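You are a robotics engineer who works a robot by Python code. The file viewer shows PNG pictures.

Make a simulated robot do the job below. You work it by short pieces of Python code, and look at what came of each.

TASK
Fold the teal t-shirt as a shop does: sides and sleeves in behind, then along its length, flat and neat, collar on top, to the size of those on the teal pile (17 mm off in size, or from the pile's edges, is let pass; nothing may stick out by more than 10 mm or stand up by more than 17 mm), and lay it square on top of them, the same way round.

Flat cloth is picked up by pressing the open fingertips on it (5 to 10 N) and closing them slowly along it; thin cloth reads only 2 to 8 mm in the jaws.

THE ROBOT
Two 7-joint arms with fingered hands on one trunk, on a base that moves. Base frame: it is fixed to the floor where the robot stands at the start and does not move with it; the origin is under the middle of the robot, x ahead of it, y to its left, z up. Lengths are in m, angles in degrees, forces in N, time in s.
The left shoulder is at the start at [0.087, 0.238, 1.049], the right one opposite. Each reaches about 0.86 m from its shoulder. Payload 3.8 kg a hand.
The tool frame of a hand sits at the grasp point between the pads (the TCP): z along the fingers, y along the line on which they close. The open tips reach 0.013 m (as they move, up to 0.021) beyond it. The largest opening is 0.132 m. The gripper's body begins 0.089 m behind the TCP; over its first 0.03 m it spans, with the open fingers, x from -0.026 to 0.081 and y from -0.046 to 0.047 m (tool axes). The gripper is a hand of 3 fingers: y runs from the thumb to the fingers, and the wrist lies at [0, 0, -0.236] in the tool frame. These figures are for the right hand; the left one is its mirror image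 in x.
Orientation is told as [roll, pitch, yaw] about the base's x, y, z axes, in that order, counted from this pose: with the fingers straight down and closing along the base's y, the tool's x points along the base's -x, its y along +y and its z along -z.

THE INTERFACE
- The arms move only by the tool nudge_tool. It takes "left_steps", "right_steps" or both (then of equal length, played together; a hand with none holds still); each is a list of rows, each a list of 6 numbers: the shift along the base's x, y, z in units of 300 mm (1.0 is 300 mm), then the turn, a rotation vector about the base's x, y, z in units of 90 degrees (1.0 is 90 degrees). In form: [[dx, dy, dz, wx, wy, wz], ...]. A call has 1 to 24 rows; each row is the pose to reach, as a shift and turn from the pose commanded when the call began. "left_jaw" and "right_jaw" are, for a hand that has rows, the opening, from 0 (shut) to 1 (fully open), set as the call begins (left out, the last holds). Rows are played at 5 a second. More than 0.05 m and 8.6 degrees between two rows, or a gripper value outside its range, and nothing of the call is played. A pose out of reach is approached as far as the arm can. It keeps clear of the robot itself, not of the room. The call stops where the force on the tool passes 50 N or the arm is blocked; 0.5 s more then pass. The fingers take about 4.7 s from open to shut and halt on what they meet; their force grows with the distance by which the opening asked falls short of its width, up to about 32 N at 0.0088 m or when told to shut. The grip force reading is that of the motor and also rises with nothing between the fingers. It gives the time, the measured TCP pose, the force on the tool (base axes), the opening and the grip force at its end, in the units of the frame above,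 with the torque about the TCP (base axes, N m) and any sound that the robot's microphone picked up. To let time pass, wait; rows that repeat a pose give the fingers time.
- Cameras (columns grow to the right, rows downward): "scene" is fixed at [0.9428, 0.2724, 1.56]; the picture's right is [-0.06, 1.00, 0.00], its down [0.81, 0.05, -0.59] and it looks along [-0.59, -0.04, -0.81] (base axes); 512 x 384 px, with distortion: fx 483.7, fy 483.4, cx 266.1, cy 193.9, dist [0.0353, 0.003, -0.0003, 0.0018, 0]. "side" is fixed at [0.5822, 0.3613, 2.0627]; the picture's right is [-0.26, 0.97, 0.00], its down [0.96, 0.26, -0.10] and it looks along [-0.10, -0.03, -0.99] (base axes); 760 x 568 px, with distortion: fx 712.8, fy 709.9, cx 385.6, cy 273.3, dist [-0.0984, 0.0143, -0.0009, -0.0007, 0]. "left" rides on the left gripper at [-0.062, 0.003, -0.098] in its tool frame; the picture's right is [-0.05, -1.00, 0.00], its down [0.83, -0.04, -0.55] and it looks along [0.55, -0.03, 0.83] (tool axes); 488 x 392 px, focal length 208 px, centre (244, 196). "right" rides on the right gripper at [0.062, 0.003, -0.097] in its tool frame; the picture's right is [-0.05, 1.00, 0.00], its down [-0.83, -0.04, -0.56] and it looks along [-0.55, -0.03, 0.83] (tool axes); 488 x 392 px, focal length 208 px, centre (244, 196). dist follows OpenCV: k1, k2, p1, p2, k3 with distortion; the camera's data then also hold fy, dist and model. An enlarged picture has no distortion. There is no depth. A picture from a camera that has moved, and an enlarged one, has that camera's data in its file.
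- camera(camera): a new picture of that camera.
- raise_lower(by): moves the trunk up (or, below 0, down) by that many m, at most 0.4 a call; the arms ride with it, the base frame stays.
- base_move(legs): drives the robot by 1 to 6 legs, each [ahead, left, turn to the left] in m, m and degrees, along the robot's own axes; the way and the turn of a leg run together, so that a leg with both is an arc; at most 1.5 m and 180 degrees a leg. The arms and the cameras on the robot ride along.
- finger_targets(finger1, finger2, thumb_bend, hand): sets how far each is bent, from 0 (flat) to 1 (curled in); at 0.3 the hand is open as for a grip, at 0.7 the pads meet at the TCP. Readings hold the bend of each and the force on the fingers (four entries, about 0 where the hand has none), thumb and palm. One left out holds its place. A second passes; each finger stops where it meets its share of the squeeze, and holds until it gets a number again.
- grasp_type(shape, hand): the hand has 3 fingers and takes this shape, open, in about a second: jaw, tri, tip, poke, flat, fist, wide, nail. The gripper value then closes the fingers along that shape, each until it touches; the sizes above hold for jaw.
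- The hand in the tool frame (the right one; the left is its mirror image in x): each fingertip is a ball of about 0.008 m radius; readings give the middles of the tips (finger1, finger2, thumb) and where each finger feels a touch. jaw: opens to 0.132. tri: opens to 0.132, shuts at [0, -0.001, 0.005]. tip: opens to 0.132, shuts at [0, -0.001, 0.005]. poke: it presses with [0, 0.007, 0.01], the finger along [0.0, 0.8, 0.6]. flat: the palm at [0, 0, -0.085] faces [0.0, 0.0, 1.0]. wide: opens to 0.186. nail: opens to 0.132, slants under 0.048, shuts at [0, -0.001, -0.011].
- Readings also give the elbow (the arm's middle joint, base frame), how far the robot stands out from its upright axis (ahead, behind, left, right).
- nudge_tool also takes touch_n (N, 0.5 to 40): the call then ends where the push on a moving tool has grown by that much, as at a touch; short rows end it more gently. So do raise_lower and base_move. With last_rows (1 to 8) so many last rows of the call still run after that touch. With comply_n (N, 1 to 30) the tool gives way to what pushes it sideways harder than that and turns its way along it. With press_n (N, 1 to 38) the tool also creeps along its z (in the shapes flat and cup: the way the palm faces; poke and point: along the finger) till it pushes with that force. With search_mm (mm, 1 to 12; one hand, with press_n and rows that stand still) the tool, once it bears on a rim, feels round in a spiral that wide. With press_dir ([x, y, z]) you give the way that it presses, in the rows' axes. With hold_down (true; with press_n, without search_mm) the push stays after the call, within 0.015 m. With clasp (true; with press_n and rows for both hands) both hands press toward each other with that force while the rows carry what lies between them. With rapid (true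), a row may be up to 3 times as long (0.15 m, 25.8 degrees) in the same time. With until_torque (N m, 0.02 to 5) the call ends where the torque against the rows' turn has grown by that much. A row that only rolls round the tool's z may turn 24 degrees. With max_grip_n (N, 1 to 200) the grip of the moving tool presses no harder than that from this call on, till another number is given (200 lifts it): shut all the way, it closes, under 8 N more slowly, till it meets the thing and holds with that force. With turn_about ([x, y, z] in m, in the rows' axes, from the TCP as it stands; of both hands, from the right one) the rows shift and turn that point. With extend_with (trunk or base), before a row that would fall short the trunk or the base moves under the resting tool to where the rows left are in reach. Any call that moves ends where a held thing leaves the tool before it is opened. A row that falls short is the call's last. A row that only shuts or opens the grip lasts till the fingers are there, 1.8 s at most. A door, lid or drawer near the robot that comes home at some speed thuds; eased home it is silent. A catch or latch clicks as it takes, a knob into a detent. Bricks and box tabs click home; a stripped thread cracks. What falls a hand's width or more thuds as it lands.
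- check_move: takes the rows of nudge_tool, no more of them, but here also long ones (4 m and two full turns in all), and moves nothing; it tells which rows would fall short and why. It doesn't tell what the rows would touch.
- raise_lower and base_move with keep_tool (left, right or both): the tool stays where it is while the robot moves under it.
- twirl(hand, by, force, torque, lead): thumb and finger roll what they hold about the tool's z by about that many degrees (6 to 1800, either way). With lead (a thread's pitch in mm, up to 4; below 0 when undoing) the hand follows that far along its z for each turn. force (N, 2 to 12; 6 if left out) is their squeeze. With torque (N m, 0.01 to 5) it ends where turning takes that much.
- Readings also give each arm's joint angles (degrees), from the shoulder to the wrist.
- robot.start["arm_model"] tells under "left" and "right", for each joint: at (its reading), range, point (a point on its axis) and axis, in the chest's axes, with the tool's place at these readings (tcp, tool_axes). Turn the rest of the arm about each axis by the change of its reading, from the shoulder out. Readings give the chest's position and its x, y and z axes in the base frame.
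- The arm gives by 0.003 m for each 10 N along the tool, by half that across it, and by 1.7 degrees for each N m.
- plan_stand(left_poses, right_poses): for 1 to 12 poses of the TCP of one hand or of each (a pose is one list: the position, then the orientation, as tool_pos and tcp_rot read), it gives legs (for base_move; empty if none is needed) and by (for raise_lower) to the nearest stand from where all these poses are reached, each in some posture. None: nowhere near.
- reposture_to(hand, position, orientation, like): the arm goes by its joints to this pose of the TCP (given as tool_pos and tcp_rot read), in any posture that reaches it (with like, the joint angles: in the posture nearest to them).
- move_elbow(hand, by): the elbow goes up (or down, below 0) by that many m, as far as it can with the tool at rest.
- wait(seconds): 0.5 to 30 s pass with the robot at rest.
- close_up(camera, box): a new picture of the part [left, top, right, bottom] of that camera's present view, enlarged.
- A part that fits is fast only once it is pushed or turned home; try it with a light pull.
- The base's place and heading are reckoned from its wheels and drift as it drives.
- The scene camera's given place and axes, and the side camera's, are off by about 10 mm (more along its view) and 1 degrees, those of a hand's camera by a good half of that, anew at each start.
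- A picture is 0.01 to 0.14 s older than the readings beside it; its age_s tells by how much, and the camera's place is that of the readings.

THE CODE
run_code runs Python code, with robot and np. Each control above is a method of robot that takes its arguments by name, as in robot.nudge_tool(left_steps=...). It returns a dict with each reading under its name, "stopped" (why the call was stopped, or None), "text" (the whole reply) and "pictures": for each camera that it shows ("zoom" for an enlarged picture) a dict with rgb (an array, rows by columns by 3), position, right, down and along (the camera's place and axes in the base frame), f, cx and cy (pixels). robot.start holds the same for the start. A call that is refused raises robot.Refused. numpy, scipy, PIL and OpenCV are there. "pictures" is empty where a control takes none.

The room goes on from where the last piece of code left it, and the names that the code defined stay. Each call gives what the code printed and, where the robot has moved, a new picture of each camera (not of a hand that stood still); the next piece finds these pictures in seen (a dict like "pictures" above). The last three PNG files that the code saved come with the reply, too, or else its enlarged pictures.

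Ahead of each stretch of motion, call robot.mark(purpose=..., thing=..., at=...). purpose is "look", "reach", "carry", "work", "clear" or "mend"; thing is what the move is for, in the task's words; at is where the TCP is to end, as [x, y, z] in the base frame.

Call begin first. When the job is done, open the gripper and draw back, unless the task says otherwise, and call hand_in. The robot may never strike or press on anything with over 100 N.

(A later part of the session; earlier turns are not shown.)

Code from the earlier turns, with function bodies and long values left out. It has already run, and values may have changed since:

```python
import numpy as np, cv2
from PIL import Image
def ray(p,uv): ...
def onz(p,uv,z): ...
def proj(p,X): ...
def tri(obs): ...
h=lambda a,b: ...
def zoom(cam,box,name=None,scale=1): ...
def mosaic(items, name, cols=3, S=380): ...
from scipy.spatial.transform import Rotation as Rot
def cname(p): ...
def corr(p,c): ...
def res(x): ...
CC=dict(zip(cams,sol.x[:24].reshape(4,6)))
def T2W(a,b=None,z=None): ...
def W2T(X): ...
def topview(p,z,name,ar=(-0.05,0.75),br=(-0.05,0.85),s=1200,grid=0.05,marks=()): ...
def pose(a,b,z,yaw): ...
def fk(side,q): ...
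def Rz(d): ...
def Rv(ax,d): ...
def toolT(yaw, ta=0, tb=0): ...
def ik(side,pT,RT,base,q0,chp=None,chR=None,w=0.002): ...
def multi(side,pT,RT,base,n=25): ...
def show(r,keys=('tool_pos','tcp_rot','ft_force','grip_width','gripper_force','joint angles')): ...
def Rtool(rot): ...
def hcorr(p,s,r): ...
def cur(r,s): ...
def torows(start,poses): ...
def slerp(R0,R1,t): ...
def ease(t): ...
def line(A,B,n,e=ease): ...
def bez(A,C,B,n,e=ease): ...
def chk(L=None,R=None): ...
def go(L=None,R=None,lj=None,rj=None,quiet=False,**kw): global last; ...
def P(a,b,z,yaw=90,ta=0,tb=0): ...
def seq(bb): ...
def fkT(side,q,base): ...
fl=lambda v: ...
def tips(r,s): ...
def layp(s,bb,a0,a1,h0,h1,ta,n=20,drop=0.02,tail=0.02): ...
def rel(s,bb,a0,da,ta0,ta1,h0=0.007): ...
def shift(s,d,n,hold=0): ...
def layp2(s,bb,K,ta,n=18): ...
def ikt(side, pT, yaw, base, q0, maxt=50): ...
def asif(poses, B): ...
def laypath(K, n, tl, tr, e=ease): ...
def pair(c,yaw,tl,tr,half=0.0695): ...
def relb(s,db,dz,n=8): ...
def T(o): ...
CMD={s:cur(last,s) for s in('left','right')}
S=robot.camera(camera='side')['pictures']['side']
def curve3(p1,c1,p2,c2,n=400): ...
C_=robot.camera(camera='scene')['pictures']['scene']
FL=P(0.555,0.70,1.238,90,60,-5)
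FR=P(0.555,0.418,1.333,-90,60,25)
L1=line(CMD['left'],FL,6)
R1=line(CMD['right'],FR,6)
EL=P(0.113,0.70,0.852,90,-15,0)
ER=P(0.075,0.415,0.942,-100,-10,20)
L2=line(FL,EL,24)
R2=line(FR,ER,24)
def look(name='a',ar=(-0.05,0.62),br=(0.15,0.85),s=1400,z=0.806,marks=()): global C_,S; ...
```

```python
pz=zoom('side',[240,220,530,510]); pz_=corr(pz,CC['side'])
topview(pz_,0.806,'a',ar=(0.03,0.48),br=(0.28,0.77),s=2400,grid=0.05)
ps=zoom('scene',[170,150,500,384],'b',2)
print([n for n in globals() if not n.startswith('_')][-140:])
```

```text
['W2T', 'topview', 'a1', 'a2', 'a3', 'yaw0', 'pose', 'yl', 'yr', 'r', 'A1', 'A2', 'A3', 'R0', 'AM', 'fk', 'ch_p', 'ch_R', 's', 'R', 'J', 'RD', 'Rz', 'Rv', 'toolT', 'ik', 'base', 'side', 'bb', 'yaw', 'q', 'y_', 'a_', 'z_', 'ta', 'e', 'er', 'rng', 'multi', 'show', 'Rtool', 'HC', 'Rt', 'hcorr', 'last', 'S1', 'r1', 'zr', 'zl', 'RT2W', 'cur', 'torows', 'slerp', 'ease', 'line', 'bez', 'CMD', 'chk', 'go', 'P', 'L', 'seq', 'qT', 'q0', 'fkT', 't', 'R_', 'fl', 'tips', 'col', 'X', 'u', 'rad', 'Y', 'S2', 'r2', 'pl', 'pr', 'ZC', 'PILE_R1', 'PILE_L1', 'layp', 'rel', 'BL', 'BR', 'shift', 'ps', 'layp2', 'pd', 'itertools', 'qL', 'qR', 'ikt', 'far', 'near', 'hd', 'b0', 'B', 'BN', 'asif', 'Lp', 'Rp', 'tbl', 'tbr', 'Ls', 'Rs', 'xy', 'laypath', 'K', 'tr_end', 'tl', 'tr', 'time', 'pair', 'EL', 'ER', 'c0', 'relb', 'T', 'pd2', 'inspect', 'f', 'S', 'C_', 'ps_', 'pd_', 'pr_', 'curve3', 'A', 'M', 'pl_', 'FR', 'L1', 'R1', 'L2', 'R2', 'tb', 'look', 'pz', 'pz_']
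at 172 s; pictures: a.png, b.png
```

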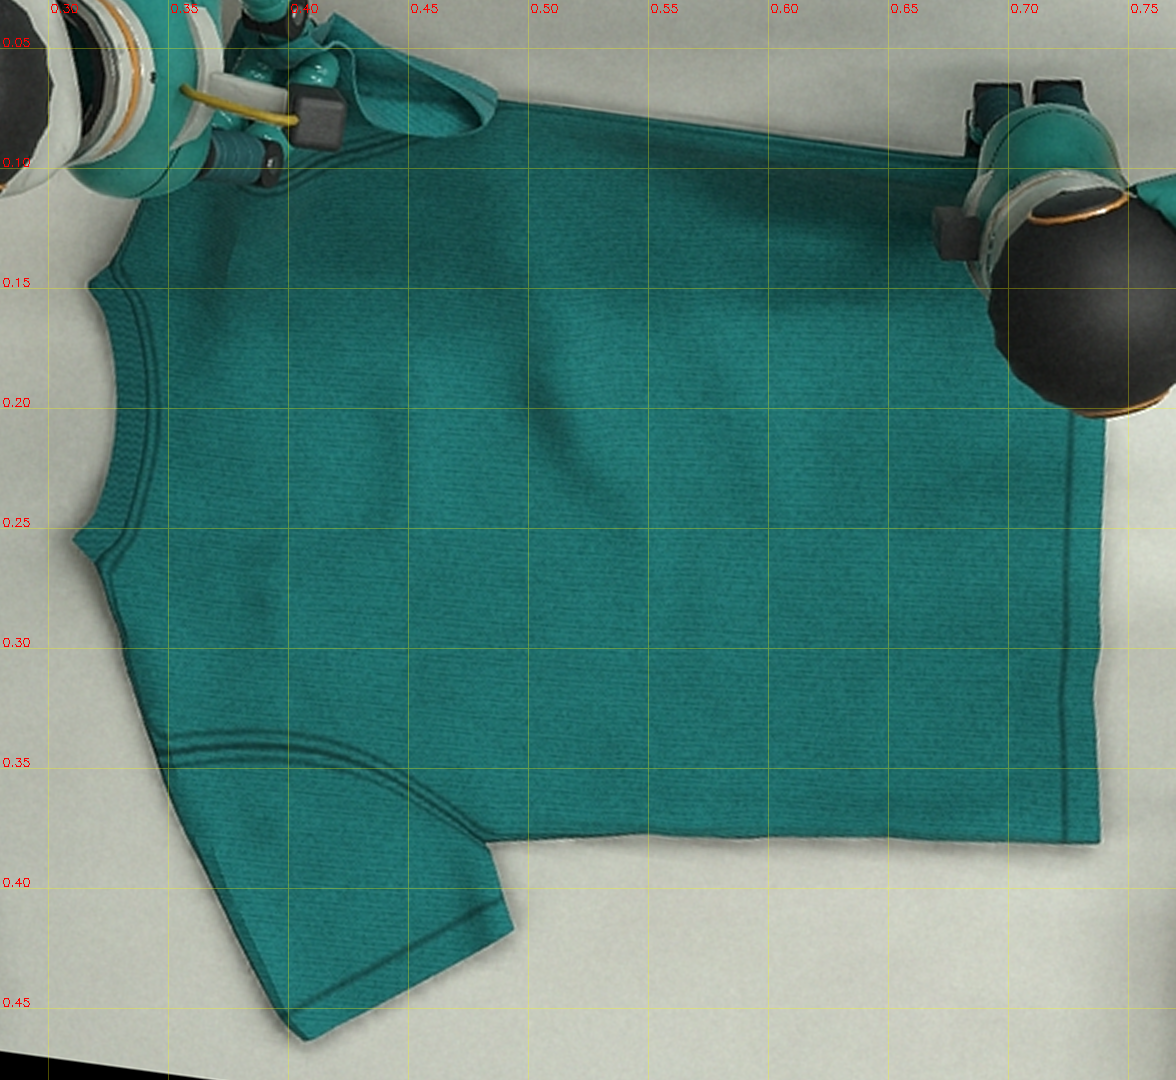

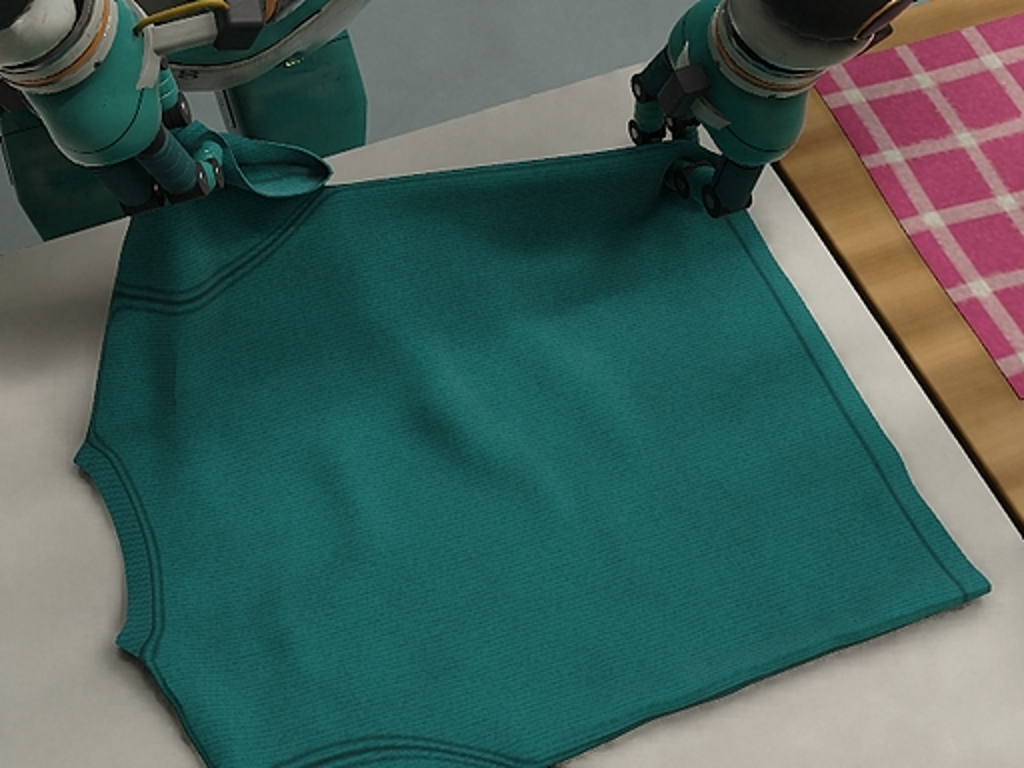

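```python
p0=corr(robot.start['pictures']['side'],CC['side'])
topview(p0,0.806,'a',ar=(-0.02,0.6),br=(0.0,0.8),s=1500)
print(W2T(onz(corr(ps,CC['scene']),[h(75,462),h(117,643),h(990,590)],0.806)))
print(W2T(onz(corr(ps,CC['scene']),[h(75,462),h(117,643),h(990,590)],0.812)))
```

```text
[[0.1485 0.3185 0.806 ]
 [0.2518 0.3132 0.806 ]
 [0.379  0.7406 0.806 ]]
[[0.1515 0.3186 0.812 ]
 [0.254  0.3133 0.812 ]
 [0.3802 0.7373 0.812 ]]
at 172 s; pictures: a.png
```

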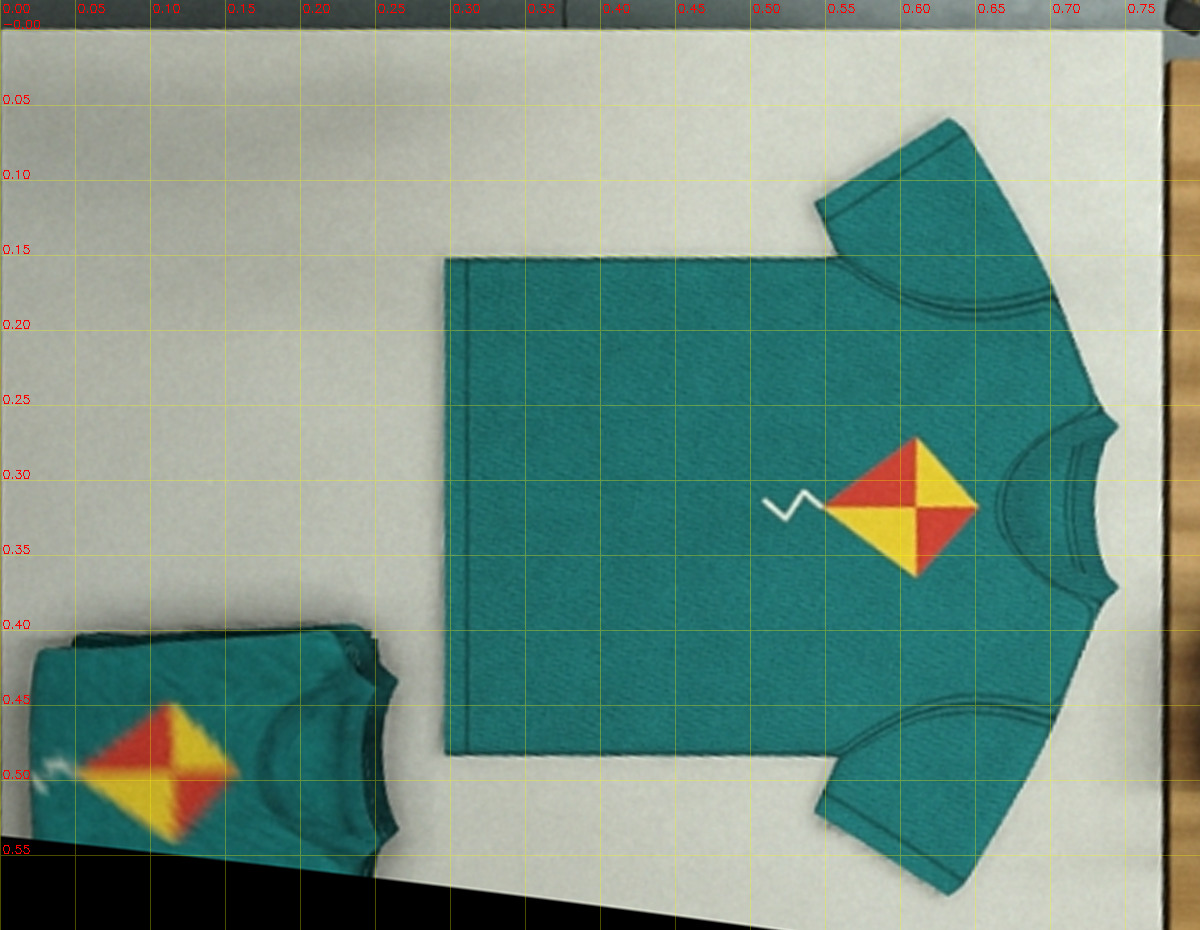

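```python
BL=P(0.110,0.703,0.848,90,-15,0); BR=P(0.075,0.394,0.934,-105,-10,15)
robot.mark(purpose='work',thing='teal t-shirt',at=fl(T2W(BR[0])))
go(line(CMD['left'],BL,5),line(CMD['right'],BR,5))
def look(name='a',ar=(0.03,0.48),br=(0.28,0.77),s=2400,z=0.806,marks=(),box=[240,220,530,510]):
    global pz_
    pz_=corr(zoom('side',box),CC['side']); topview(pz_,z,name,ar=ar,br=br,s=s,marks=marks)
look('a'); ps=zoom('scene',[170,150,500,384],'b',2)
```

```text
t 172.9 stopped: None
  left T [0.1095 0.7031 0.8475] tcp_rot=[15.1, 0.0, 113.0] ft_force=[0.0, -3.7, 0.4] grip_width=0.0 gripper_force=14.0 joint angles=[106.0, 86.3, -72.9, 137.9, -69.6, 86.3, 75.0]
  right T [0.0751 0.3946 0.9344] tcp_rot=[-14.0, 11.7, -85.1] ft_force=[0.1, 2.3, -1.0] grip_width=0.0 gripper_force=20.0 joint angles=[114.5, 73.3, -57.3, 142.8, 119.6, -77.6, 114.0]
at 174 s; pictures: scene, right, left, side, a.png, b.png
```

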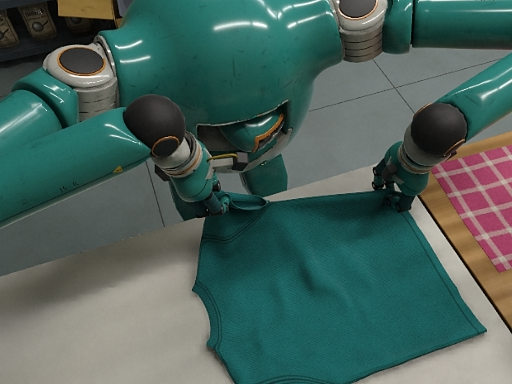

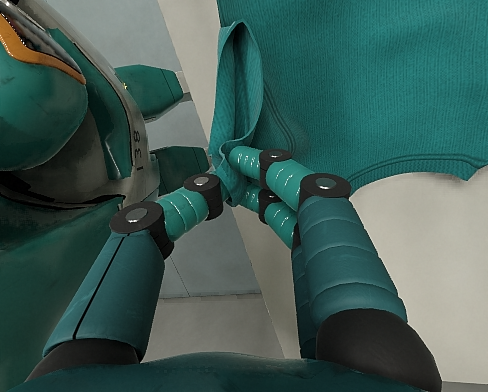

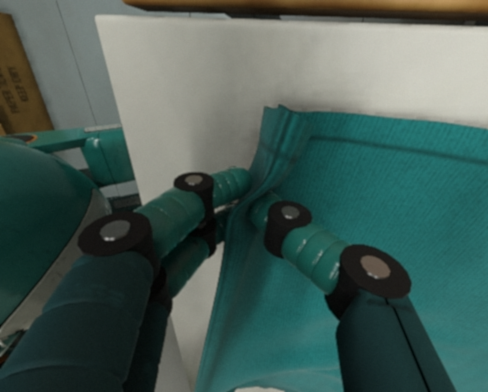

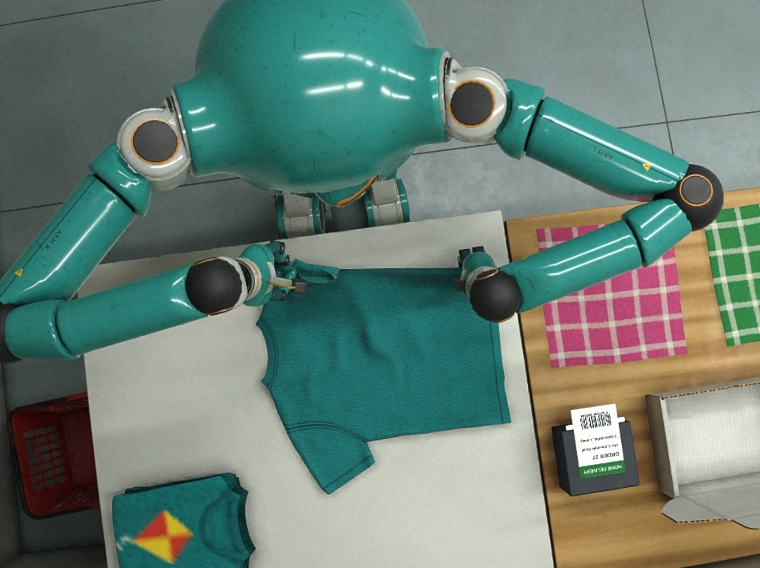

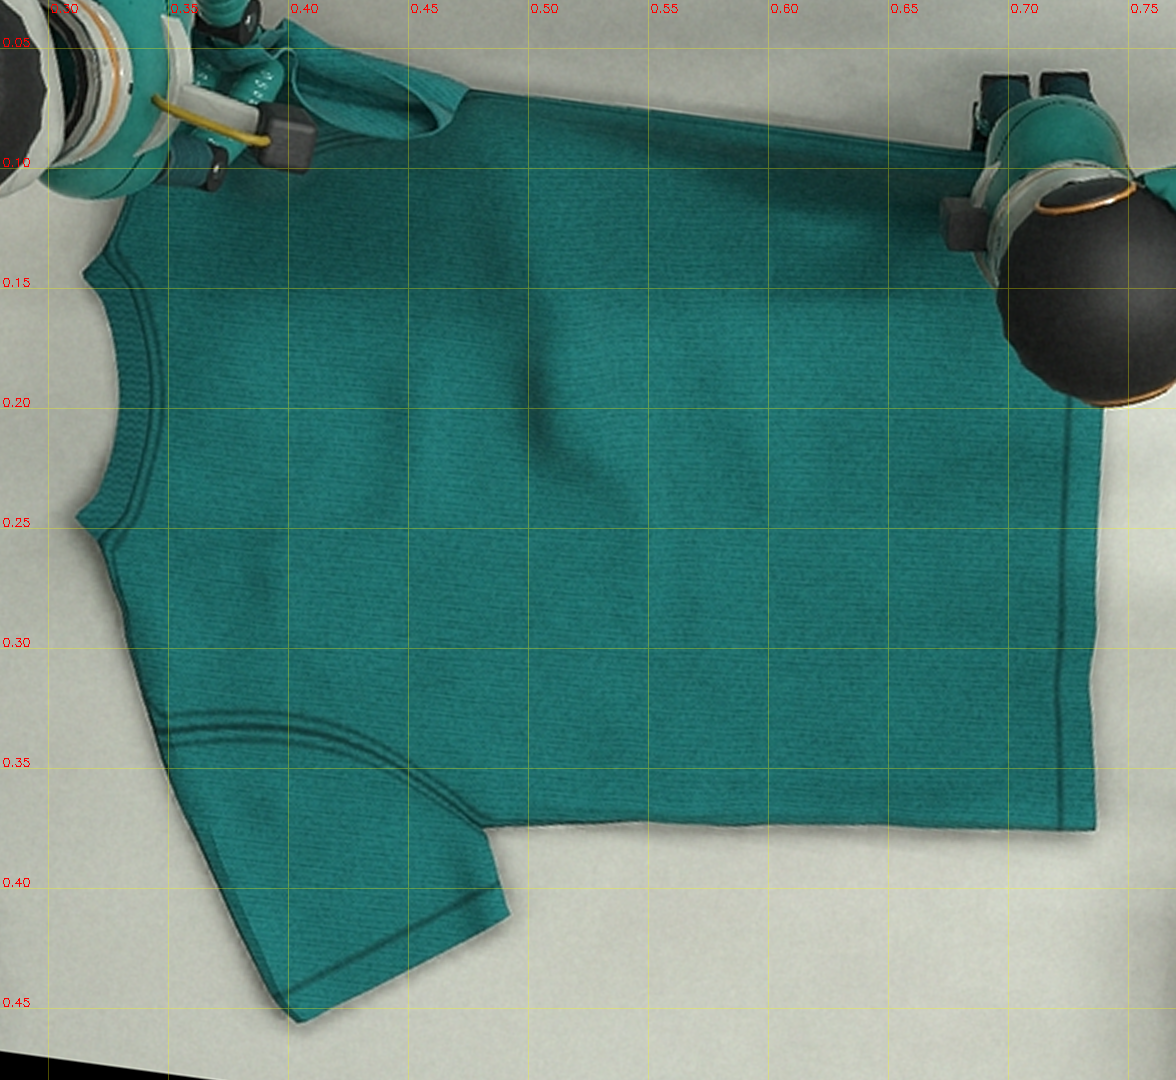

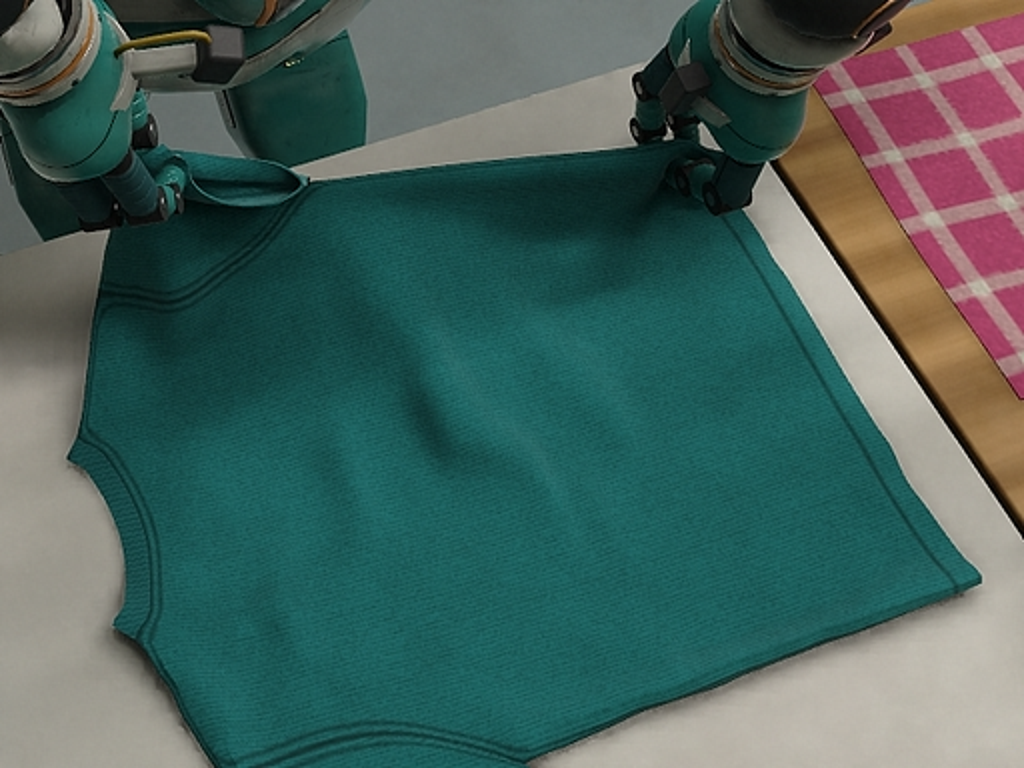

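```python
ps=zoom('scene',[330,150,450,240],'a',2); pl=zoom('left',[150,70,390,263],'b',2)
pd=zoom('side',[400,225,520,315],'c',2)
```

```text
at 175 s; pictures: a.png, b.png, c.png
```

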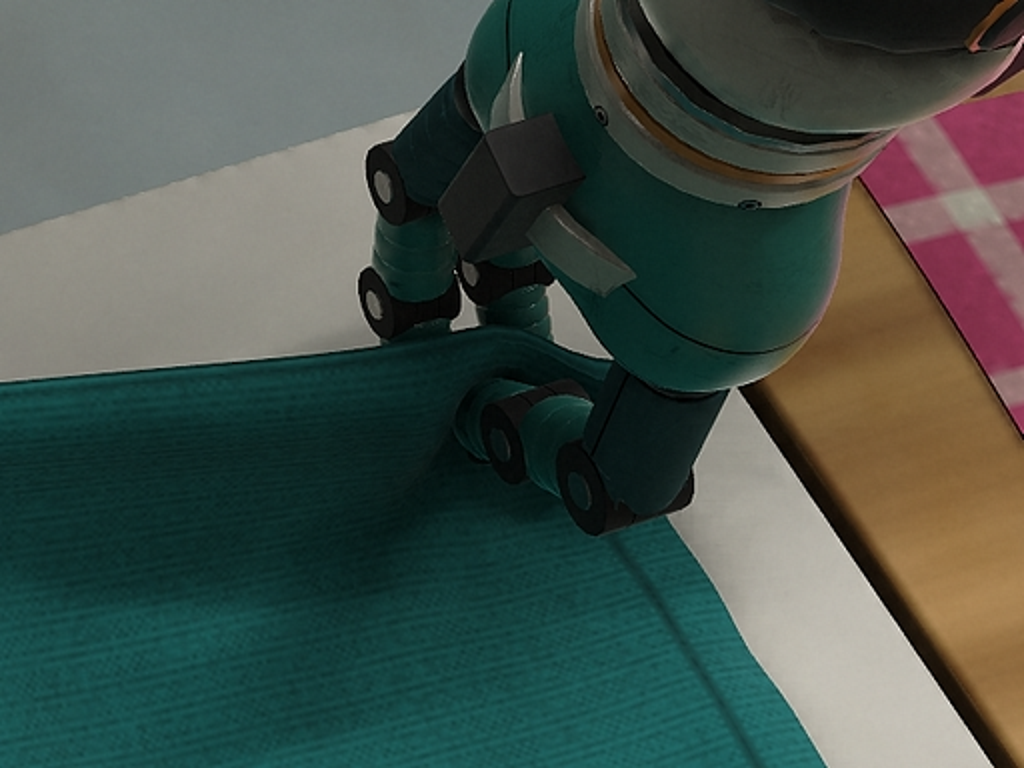

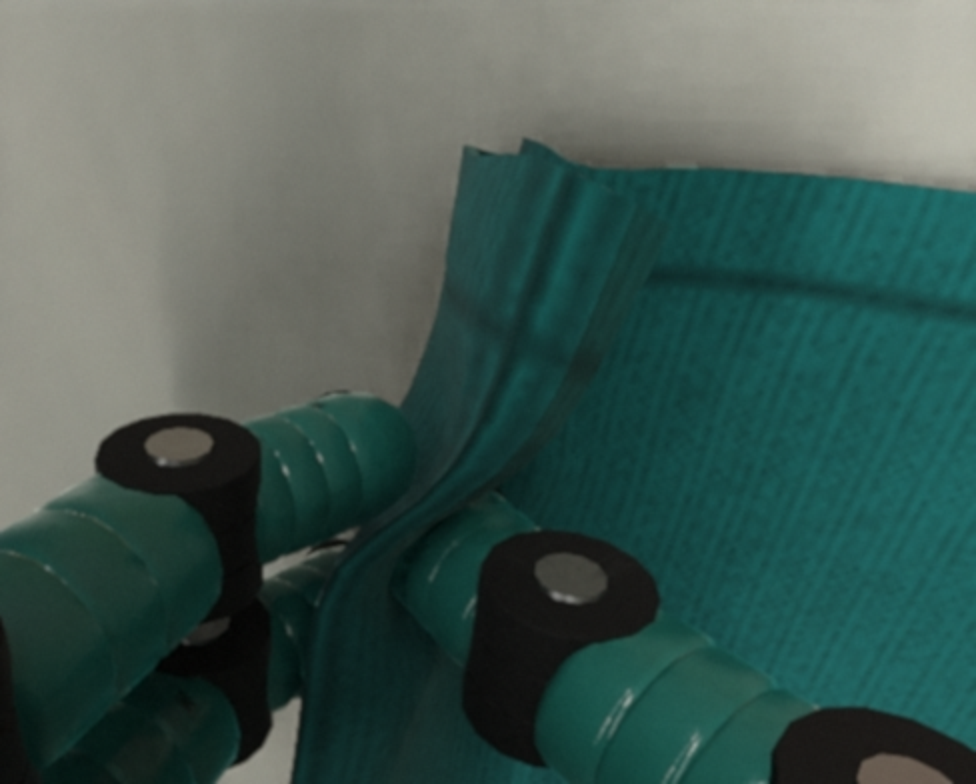

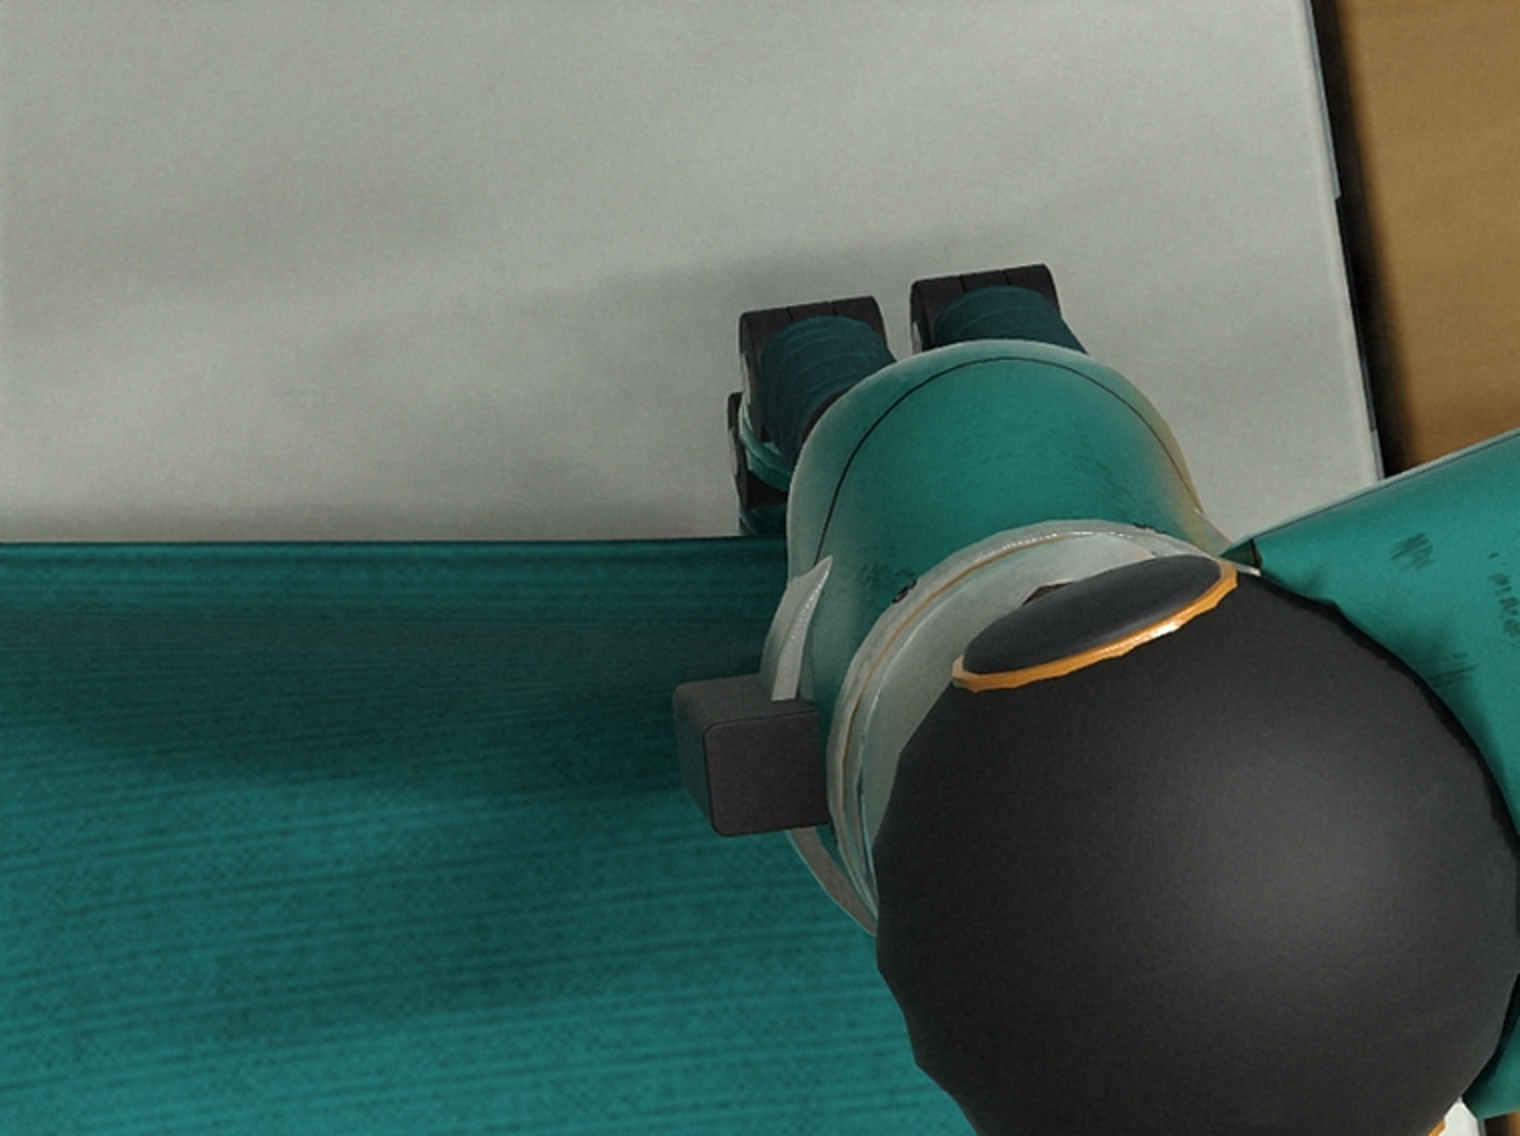

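```python
print(curve3(corr(ps,CC['scene']),[(30,382),(200,367),(380,347)],corr(pd,CC['side']),[(0,545),(400,543),(790,537)]))
ps=zoom('scene',[400,260,512,360],'a',2); pl=zoom('left',[290,60,488,220],'b',2)
pd=zoom('side',[440,340,560,440],'c',2)
```

```text
[[0.0899 0.5961 0.877 ]
 [0.094  0.6337 0.8697]
 [0.0982 0.6746 0.8628]]
at 175 s; pictures: a.png, b.png, c.png
```

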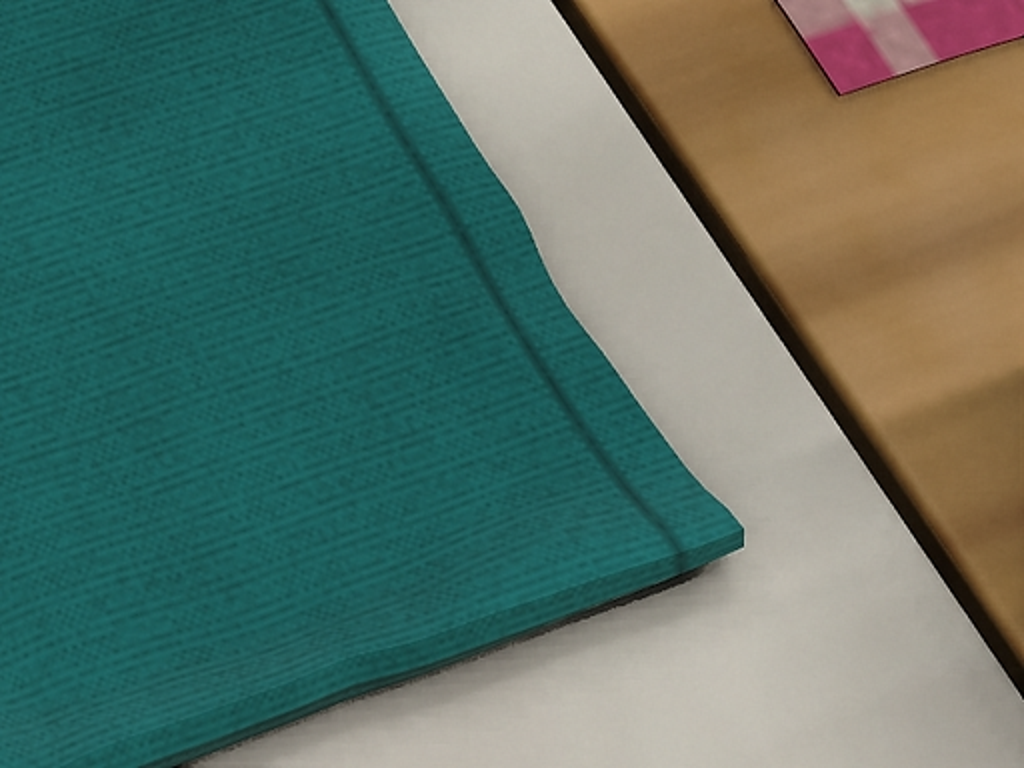

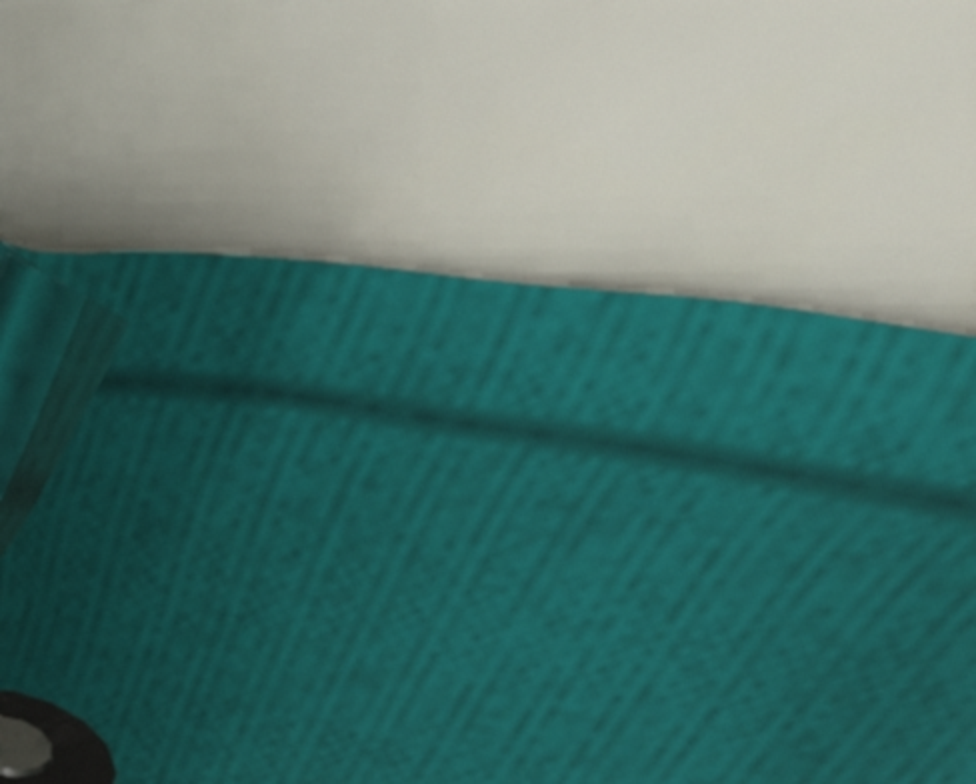

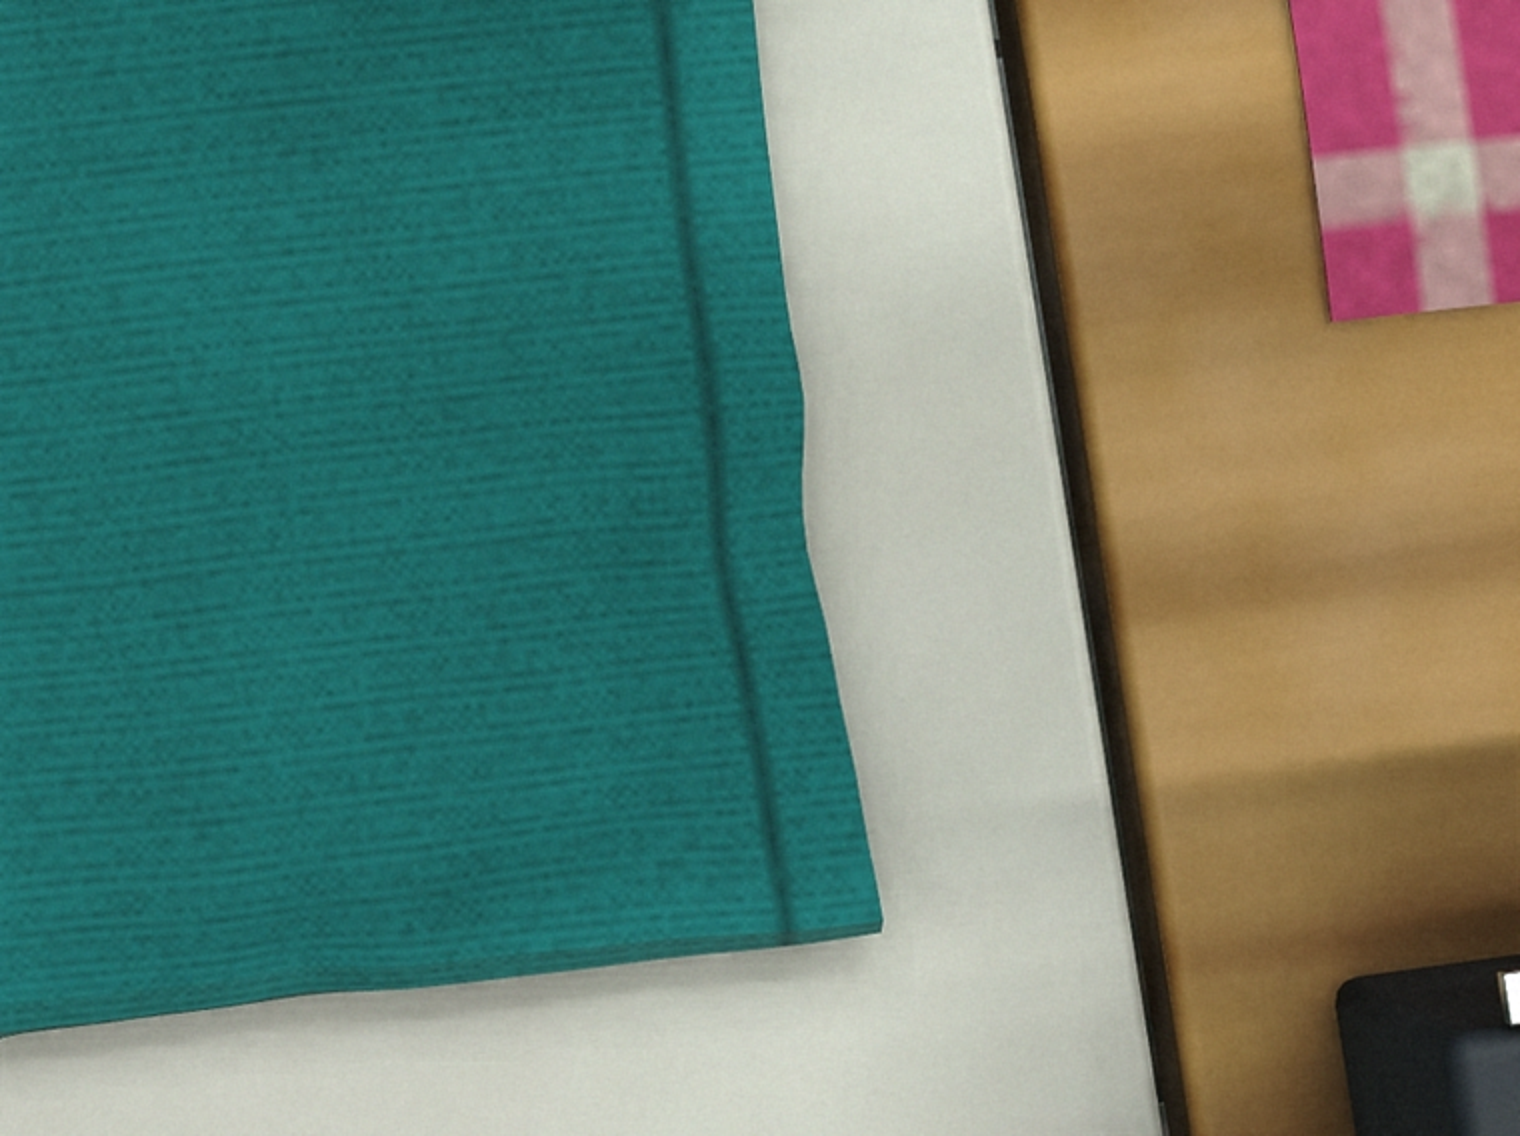

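```python
def kpath(K,n,e=ease,u=None):
    # knots: list of poses; even in knot index, smooth spline through them
    from scipy.interpolate import CubicSpline
    from scipy.spatial.transform import Slerp
    u=np.linspace(0,1,len(K)) if u is None else np.array(u,float)
    cs=CubicSpline(u,np.array([k[0] for k in K]),bc_type='natural'); sl=Slerp(u,Rot.from_matrix([k[1] for k in K]))
    return [(cs(e(i/n)),sl(min(1,e(i/n))).as_matrix()) for i in range(1,n+1)]
KL=[CMD['left'],P(0.114,0.702,0.840,90,-16),P(0.128,0.701,0.840,90,-20),P(0.146,0.70,0.838,90,-25),P(0.158,0.70,0.834,90,-28)]
KR=[CMD['right'],P(0.100,0.400,0.916,-112,-10,13),P(0.148,0.405,0.905,-124,-8,10),P(0.192,0.409,0.878,-137,-5,5),P(0.215,0.412,0.847,-147,0,0)]
L=kpath(KL,14); R=kpath(KR,14)
print(chk(L,R)); print([round(np.linalg.norm(l[0]-r[0]),3) for l,r in zip(L,R)], np.linalg.norm(CMD['left'][0]-CMD['right'][0]))
```

```text
every row is in reach
left fingertips at the last pose, as now bent (base frame): [[0.457, 0.485, 0.831], [0.466, 0.463, 0.83], [0.472, 0.478, 0.825]]
right fingertips at the last pose, as now bent (base frame): [[0.644, 0.24, 0.841], [0.63, 0.22, 0.841], [0.629, 0.235, 0.842]]
[np.float64(0.321), np.float64(0.318), np.float64(0.315), np.float64(0.312), np.float64(0.309), np.float64(0.306), np.float64(0.304), np.float64(0.301), np.float64(0.299), np.float64(0.297), np.float64(0.296), np.float64(0.295), np.float64(0.294), np.float64(0.294)] 0.32264841546178397
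at 175 s; pictures: scene, side
```

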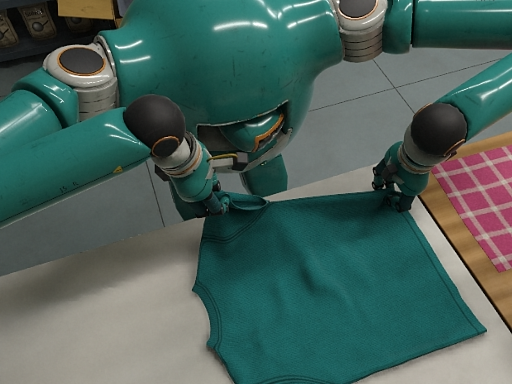

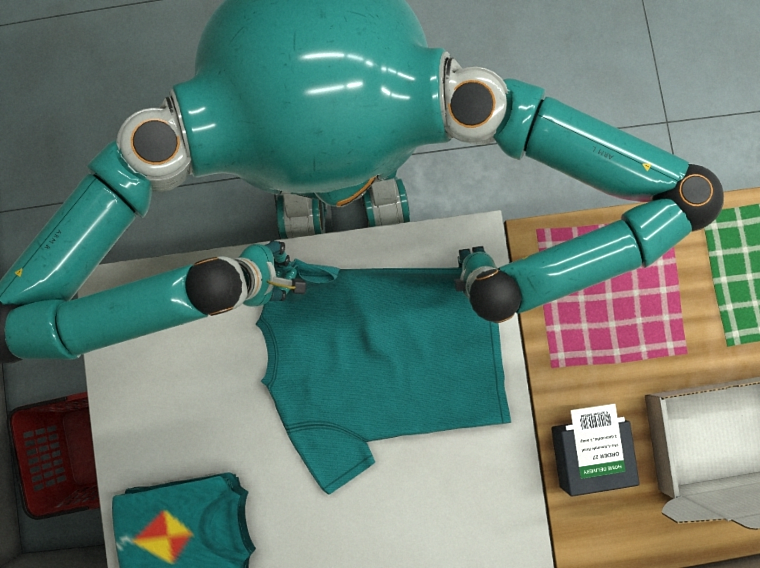

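```python
KR=[CMD['right'],P(0.100,0.398,0.916,-112,-10,13),P(0.148,0.401,0.905,-124,-8,10),P(0.192,0.404,0.878,-137,-5,5),P(0.215,0.406,0.847,-147,0,0)]
R=kpath(KR,14)
robot.mark(purpose='work',thing='near side and sleeve of the teal t-shirt',at=fl(T2W(KR[-1][0])))
go(L,R)
look('a'); ps=zoom('scene',[170,150,500,384],'b',2)
```

```text
t 177.8 stopped: None
  left T [0.1576 0.7004 0.8335] tcp_rot=[28.0, -0.2, 113.0] ft_force=[-0.1, -2.6, 0.9] grip_width=0.0 gripper_force=13.9 joint angles=[103.9, 76.2, -75.4, 116.8, -63.2, 94.5, 64.0]
  right T [0.2149 0.406  0.8476] tcp_rot=[0.0, 0.0, -124.0] ft_force=[1.2, 0.6, -0.6] grip_width=0.0 gripper_force=19.9 joint angles=[116.9, 57.3, -77.5, 121.1, 96.1, -85.4, 146.6]
at 179 s; pictures: scene, right, left, side, a.png, b.png
```

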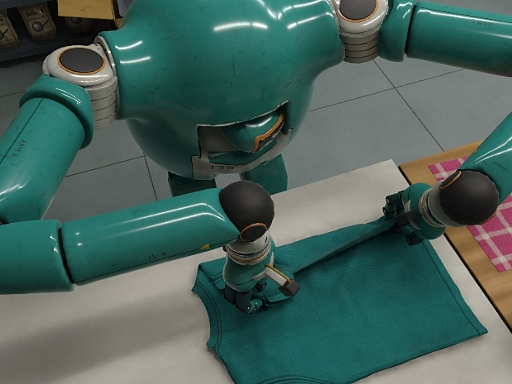

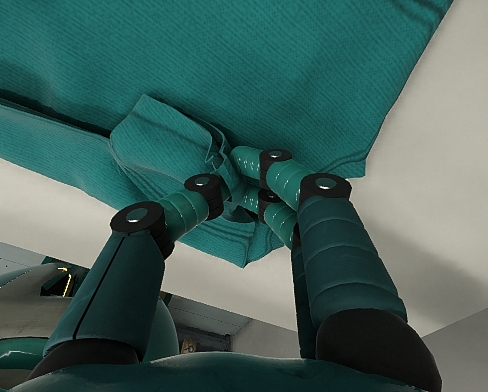

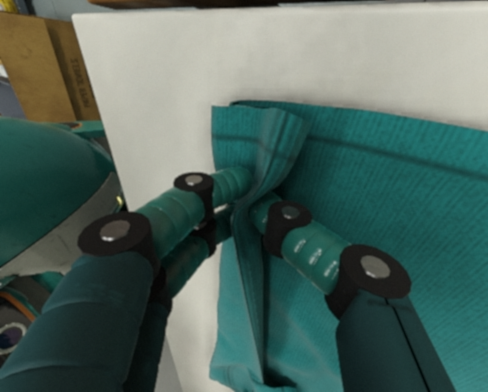

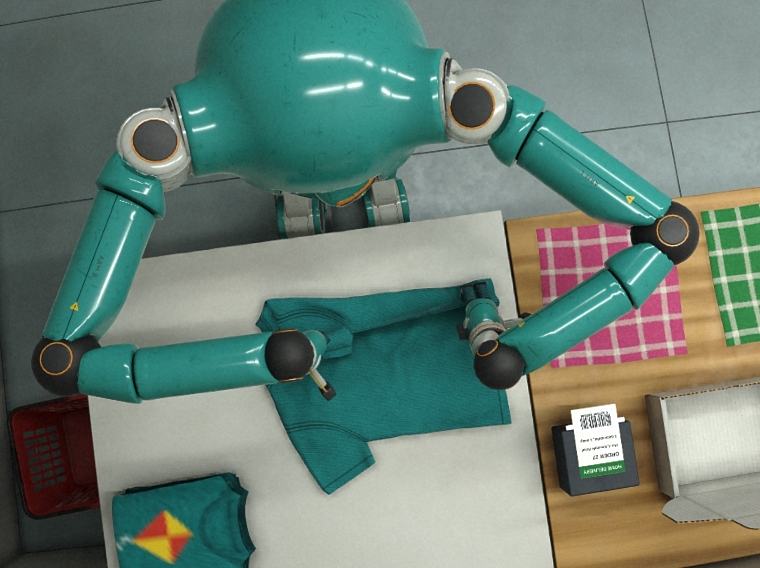

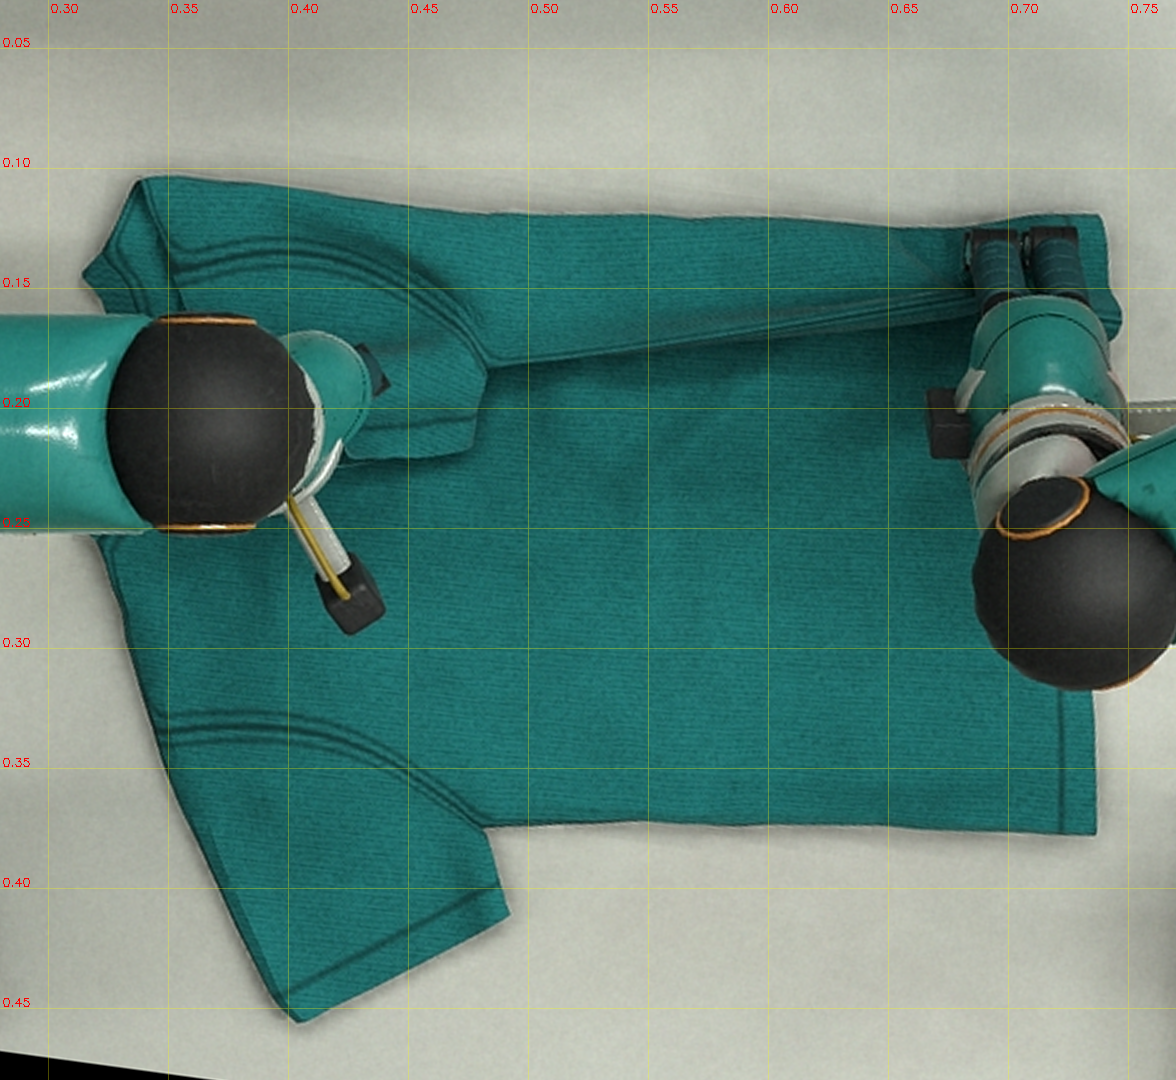

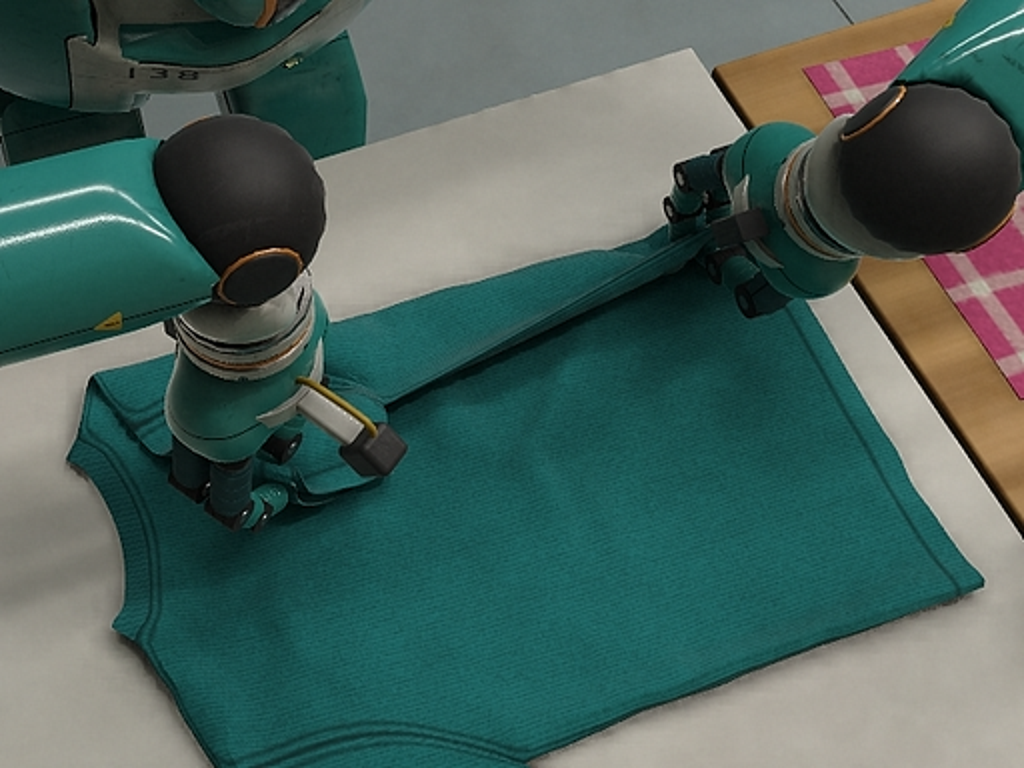

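```python
pr=zoom('right',[90,70,340,270],'a',2); ps=zoom('scene',[190,240,330,345],'b',2); pl=zoom('left',[150,70,390,263],'c',2)
```

```text
at 182 s; pictures: a.png, b.png, c.png
```

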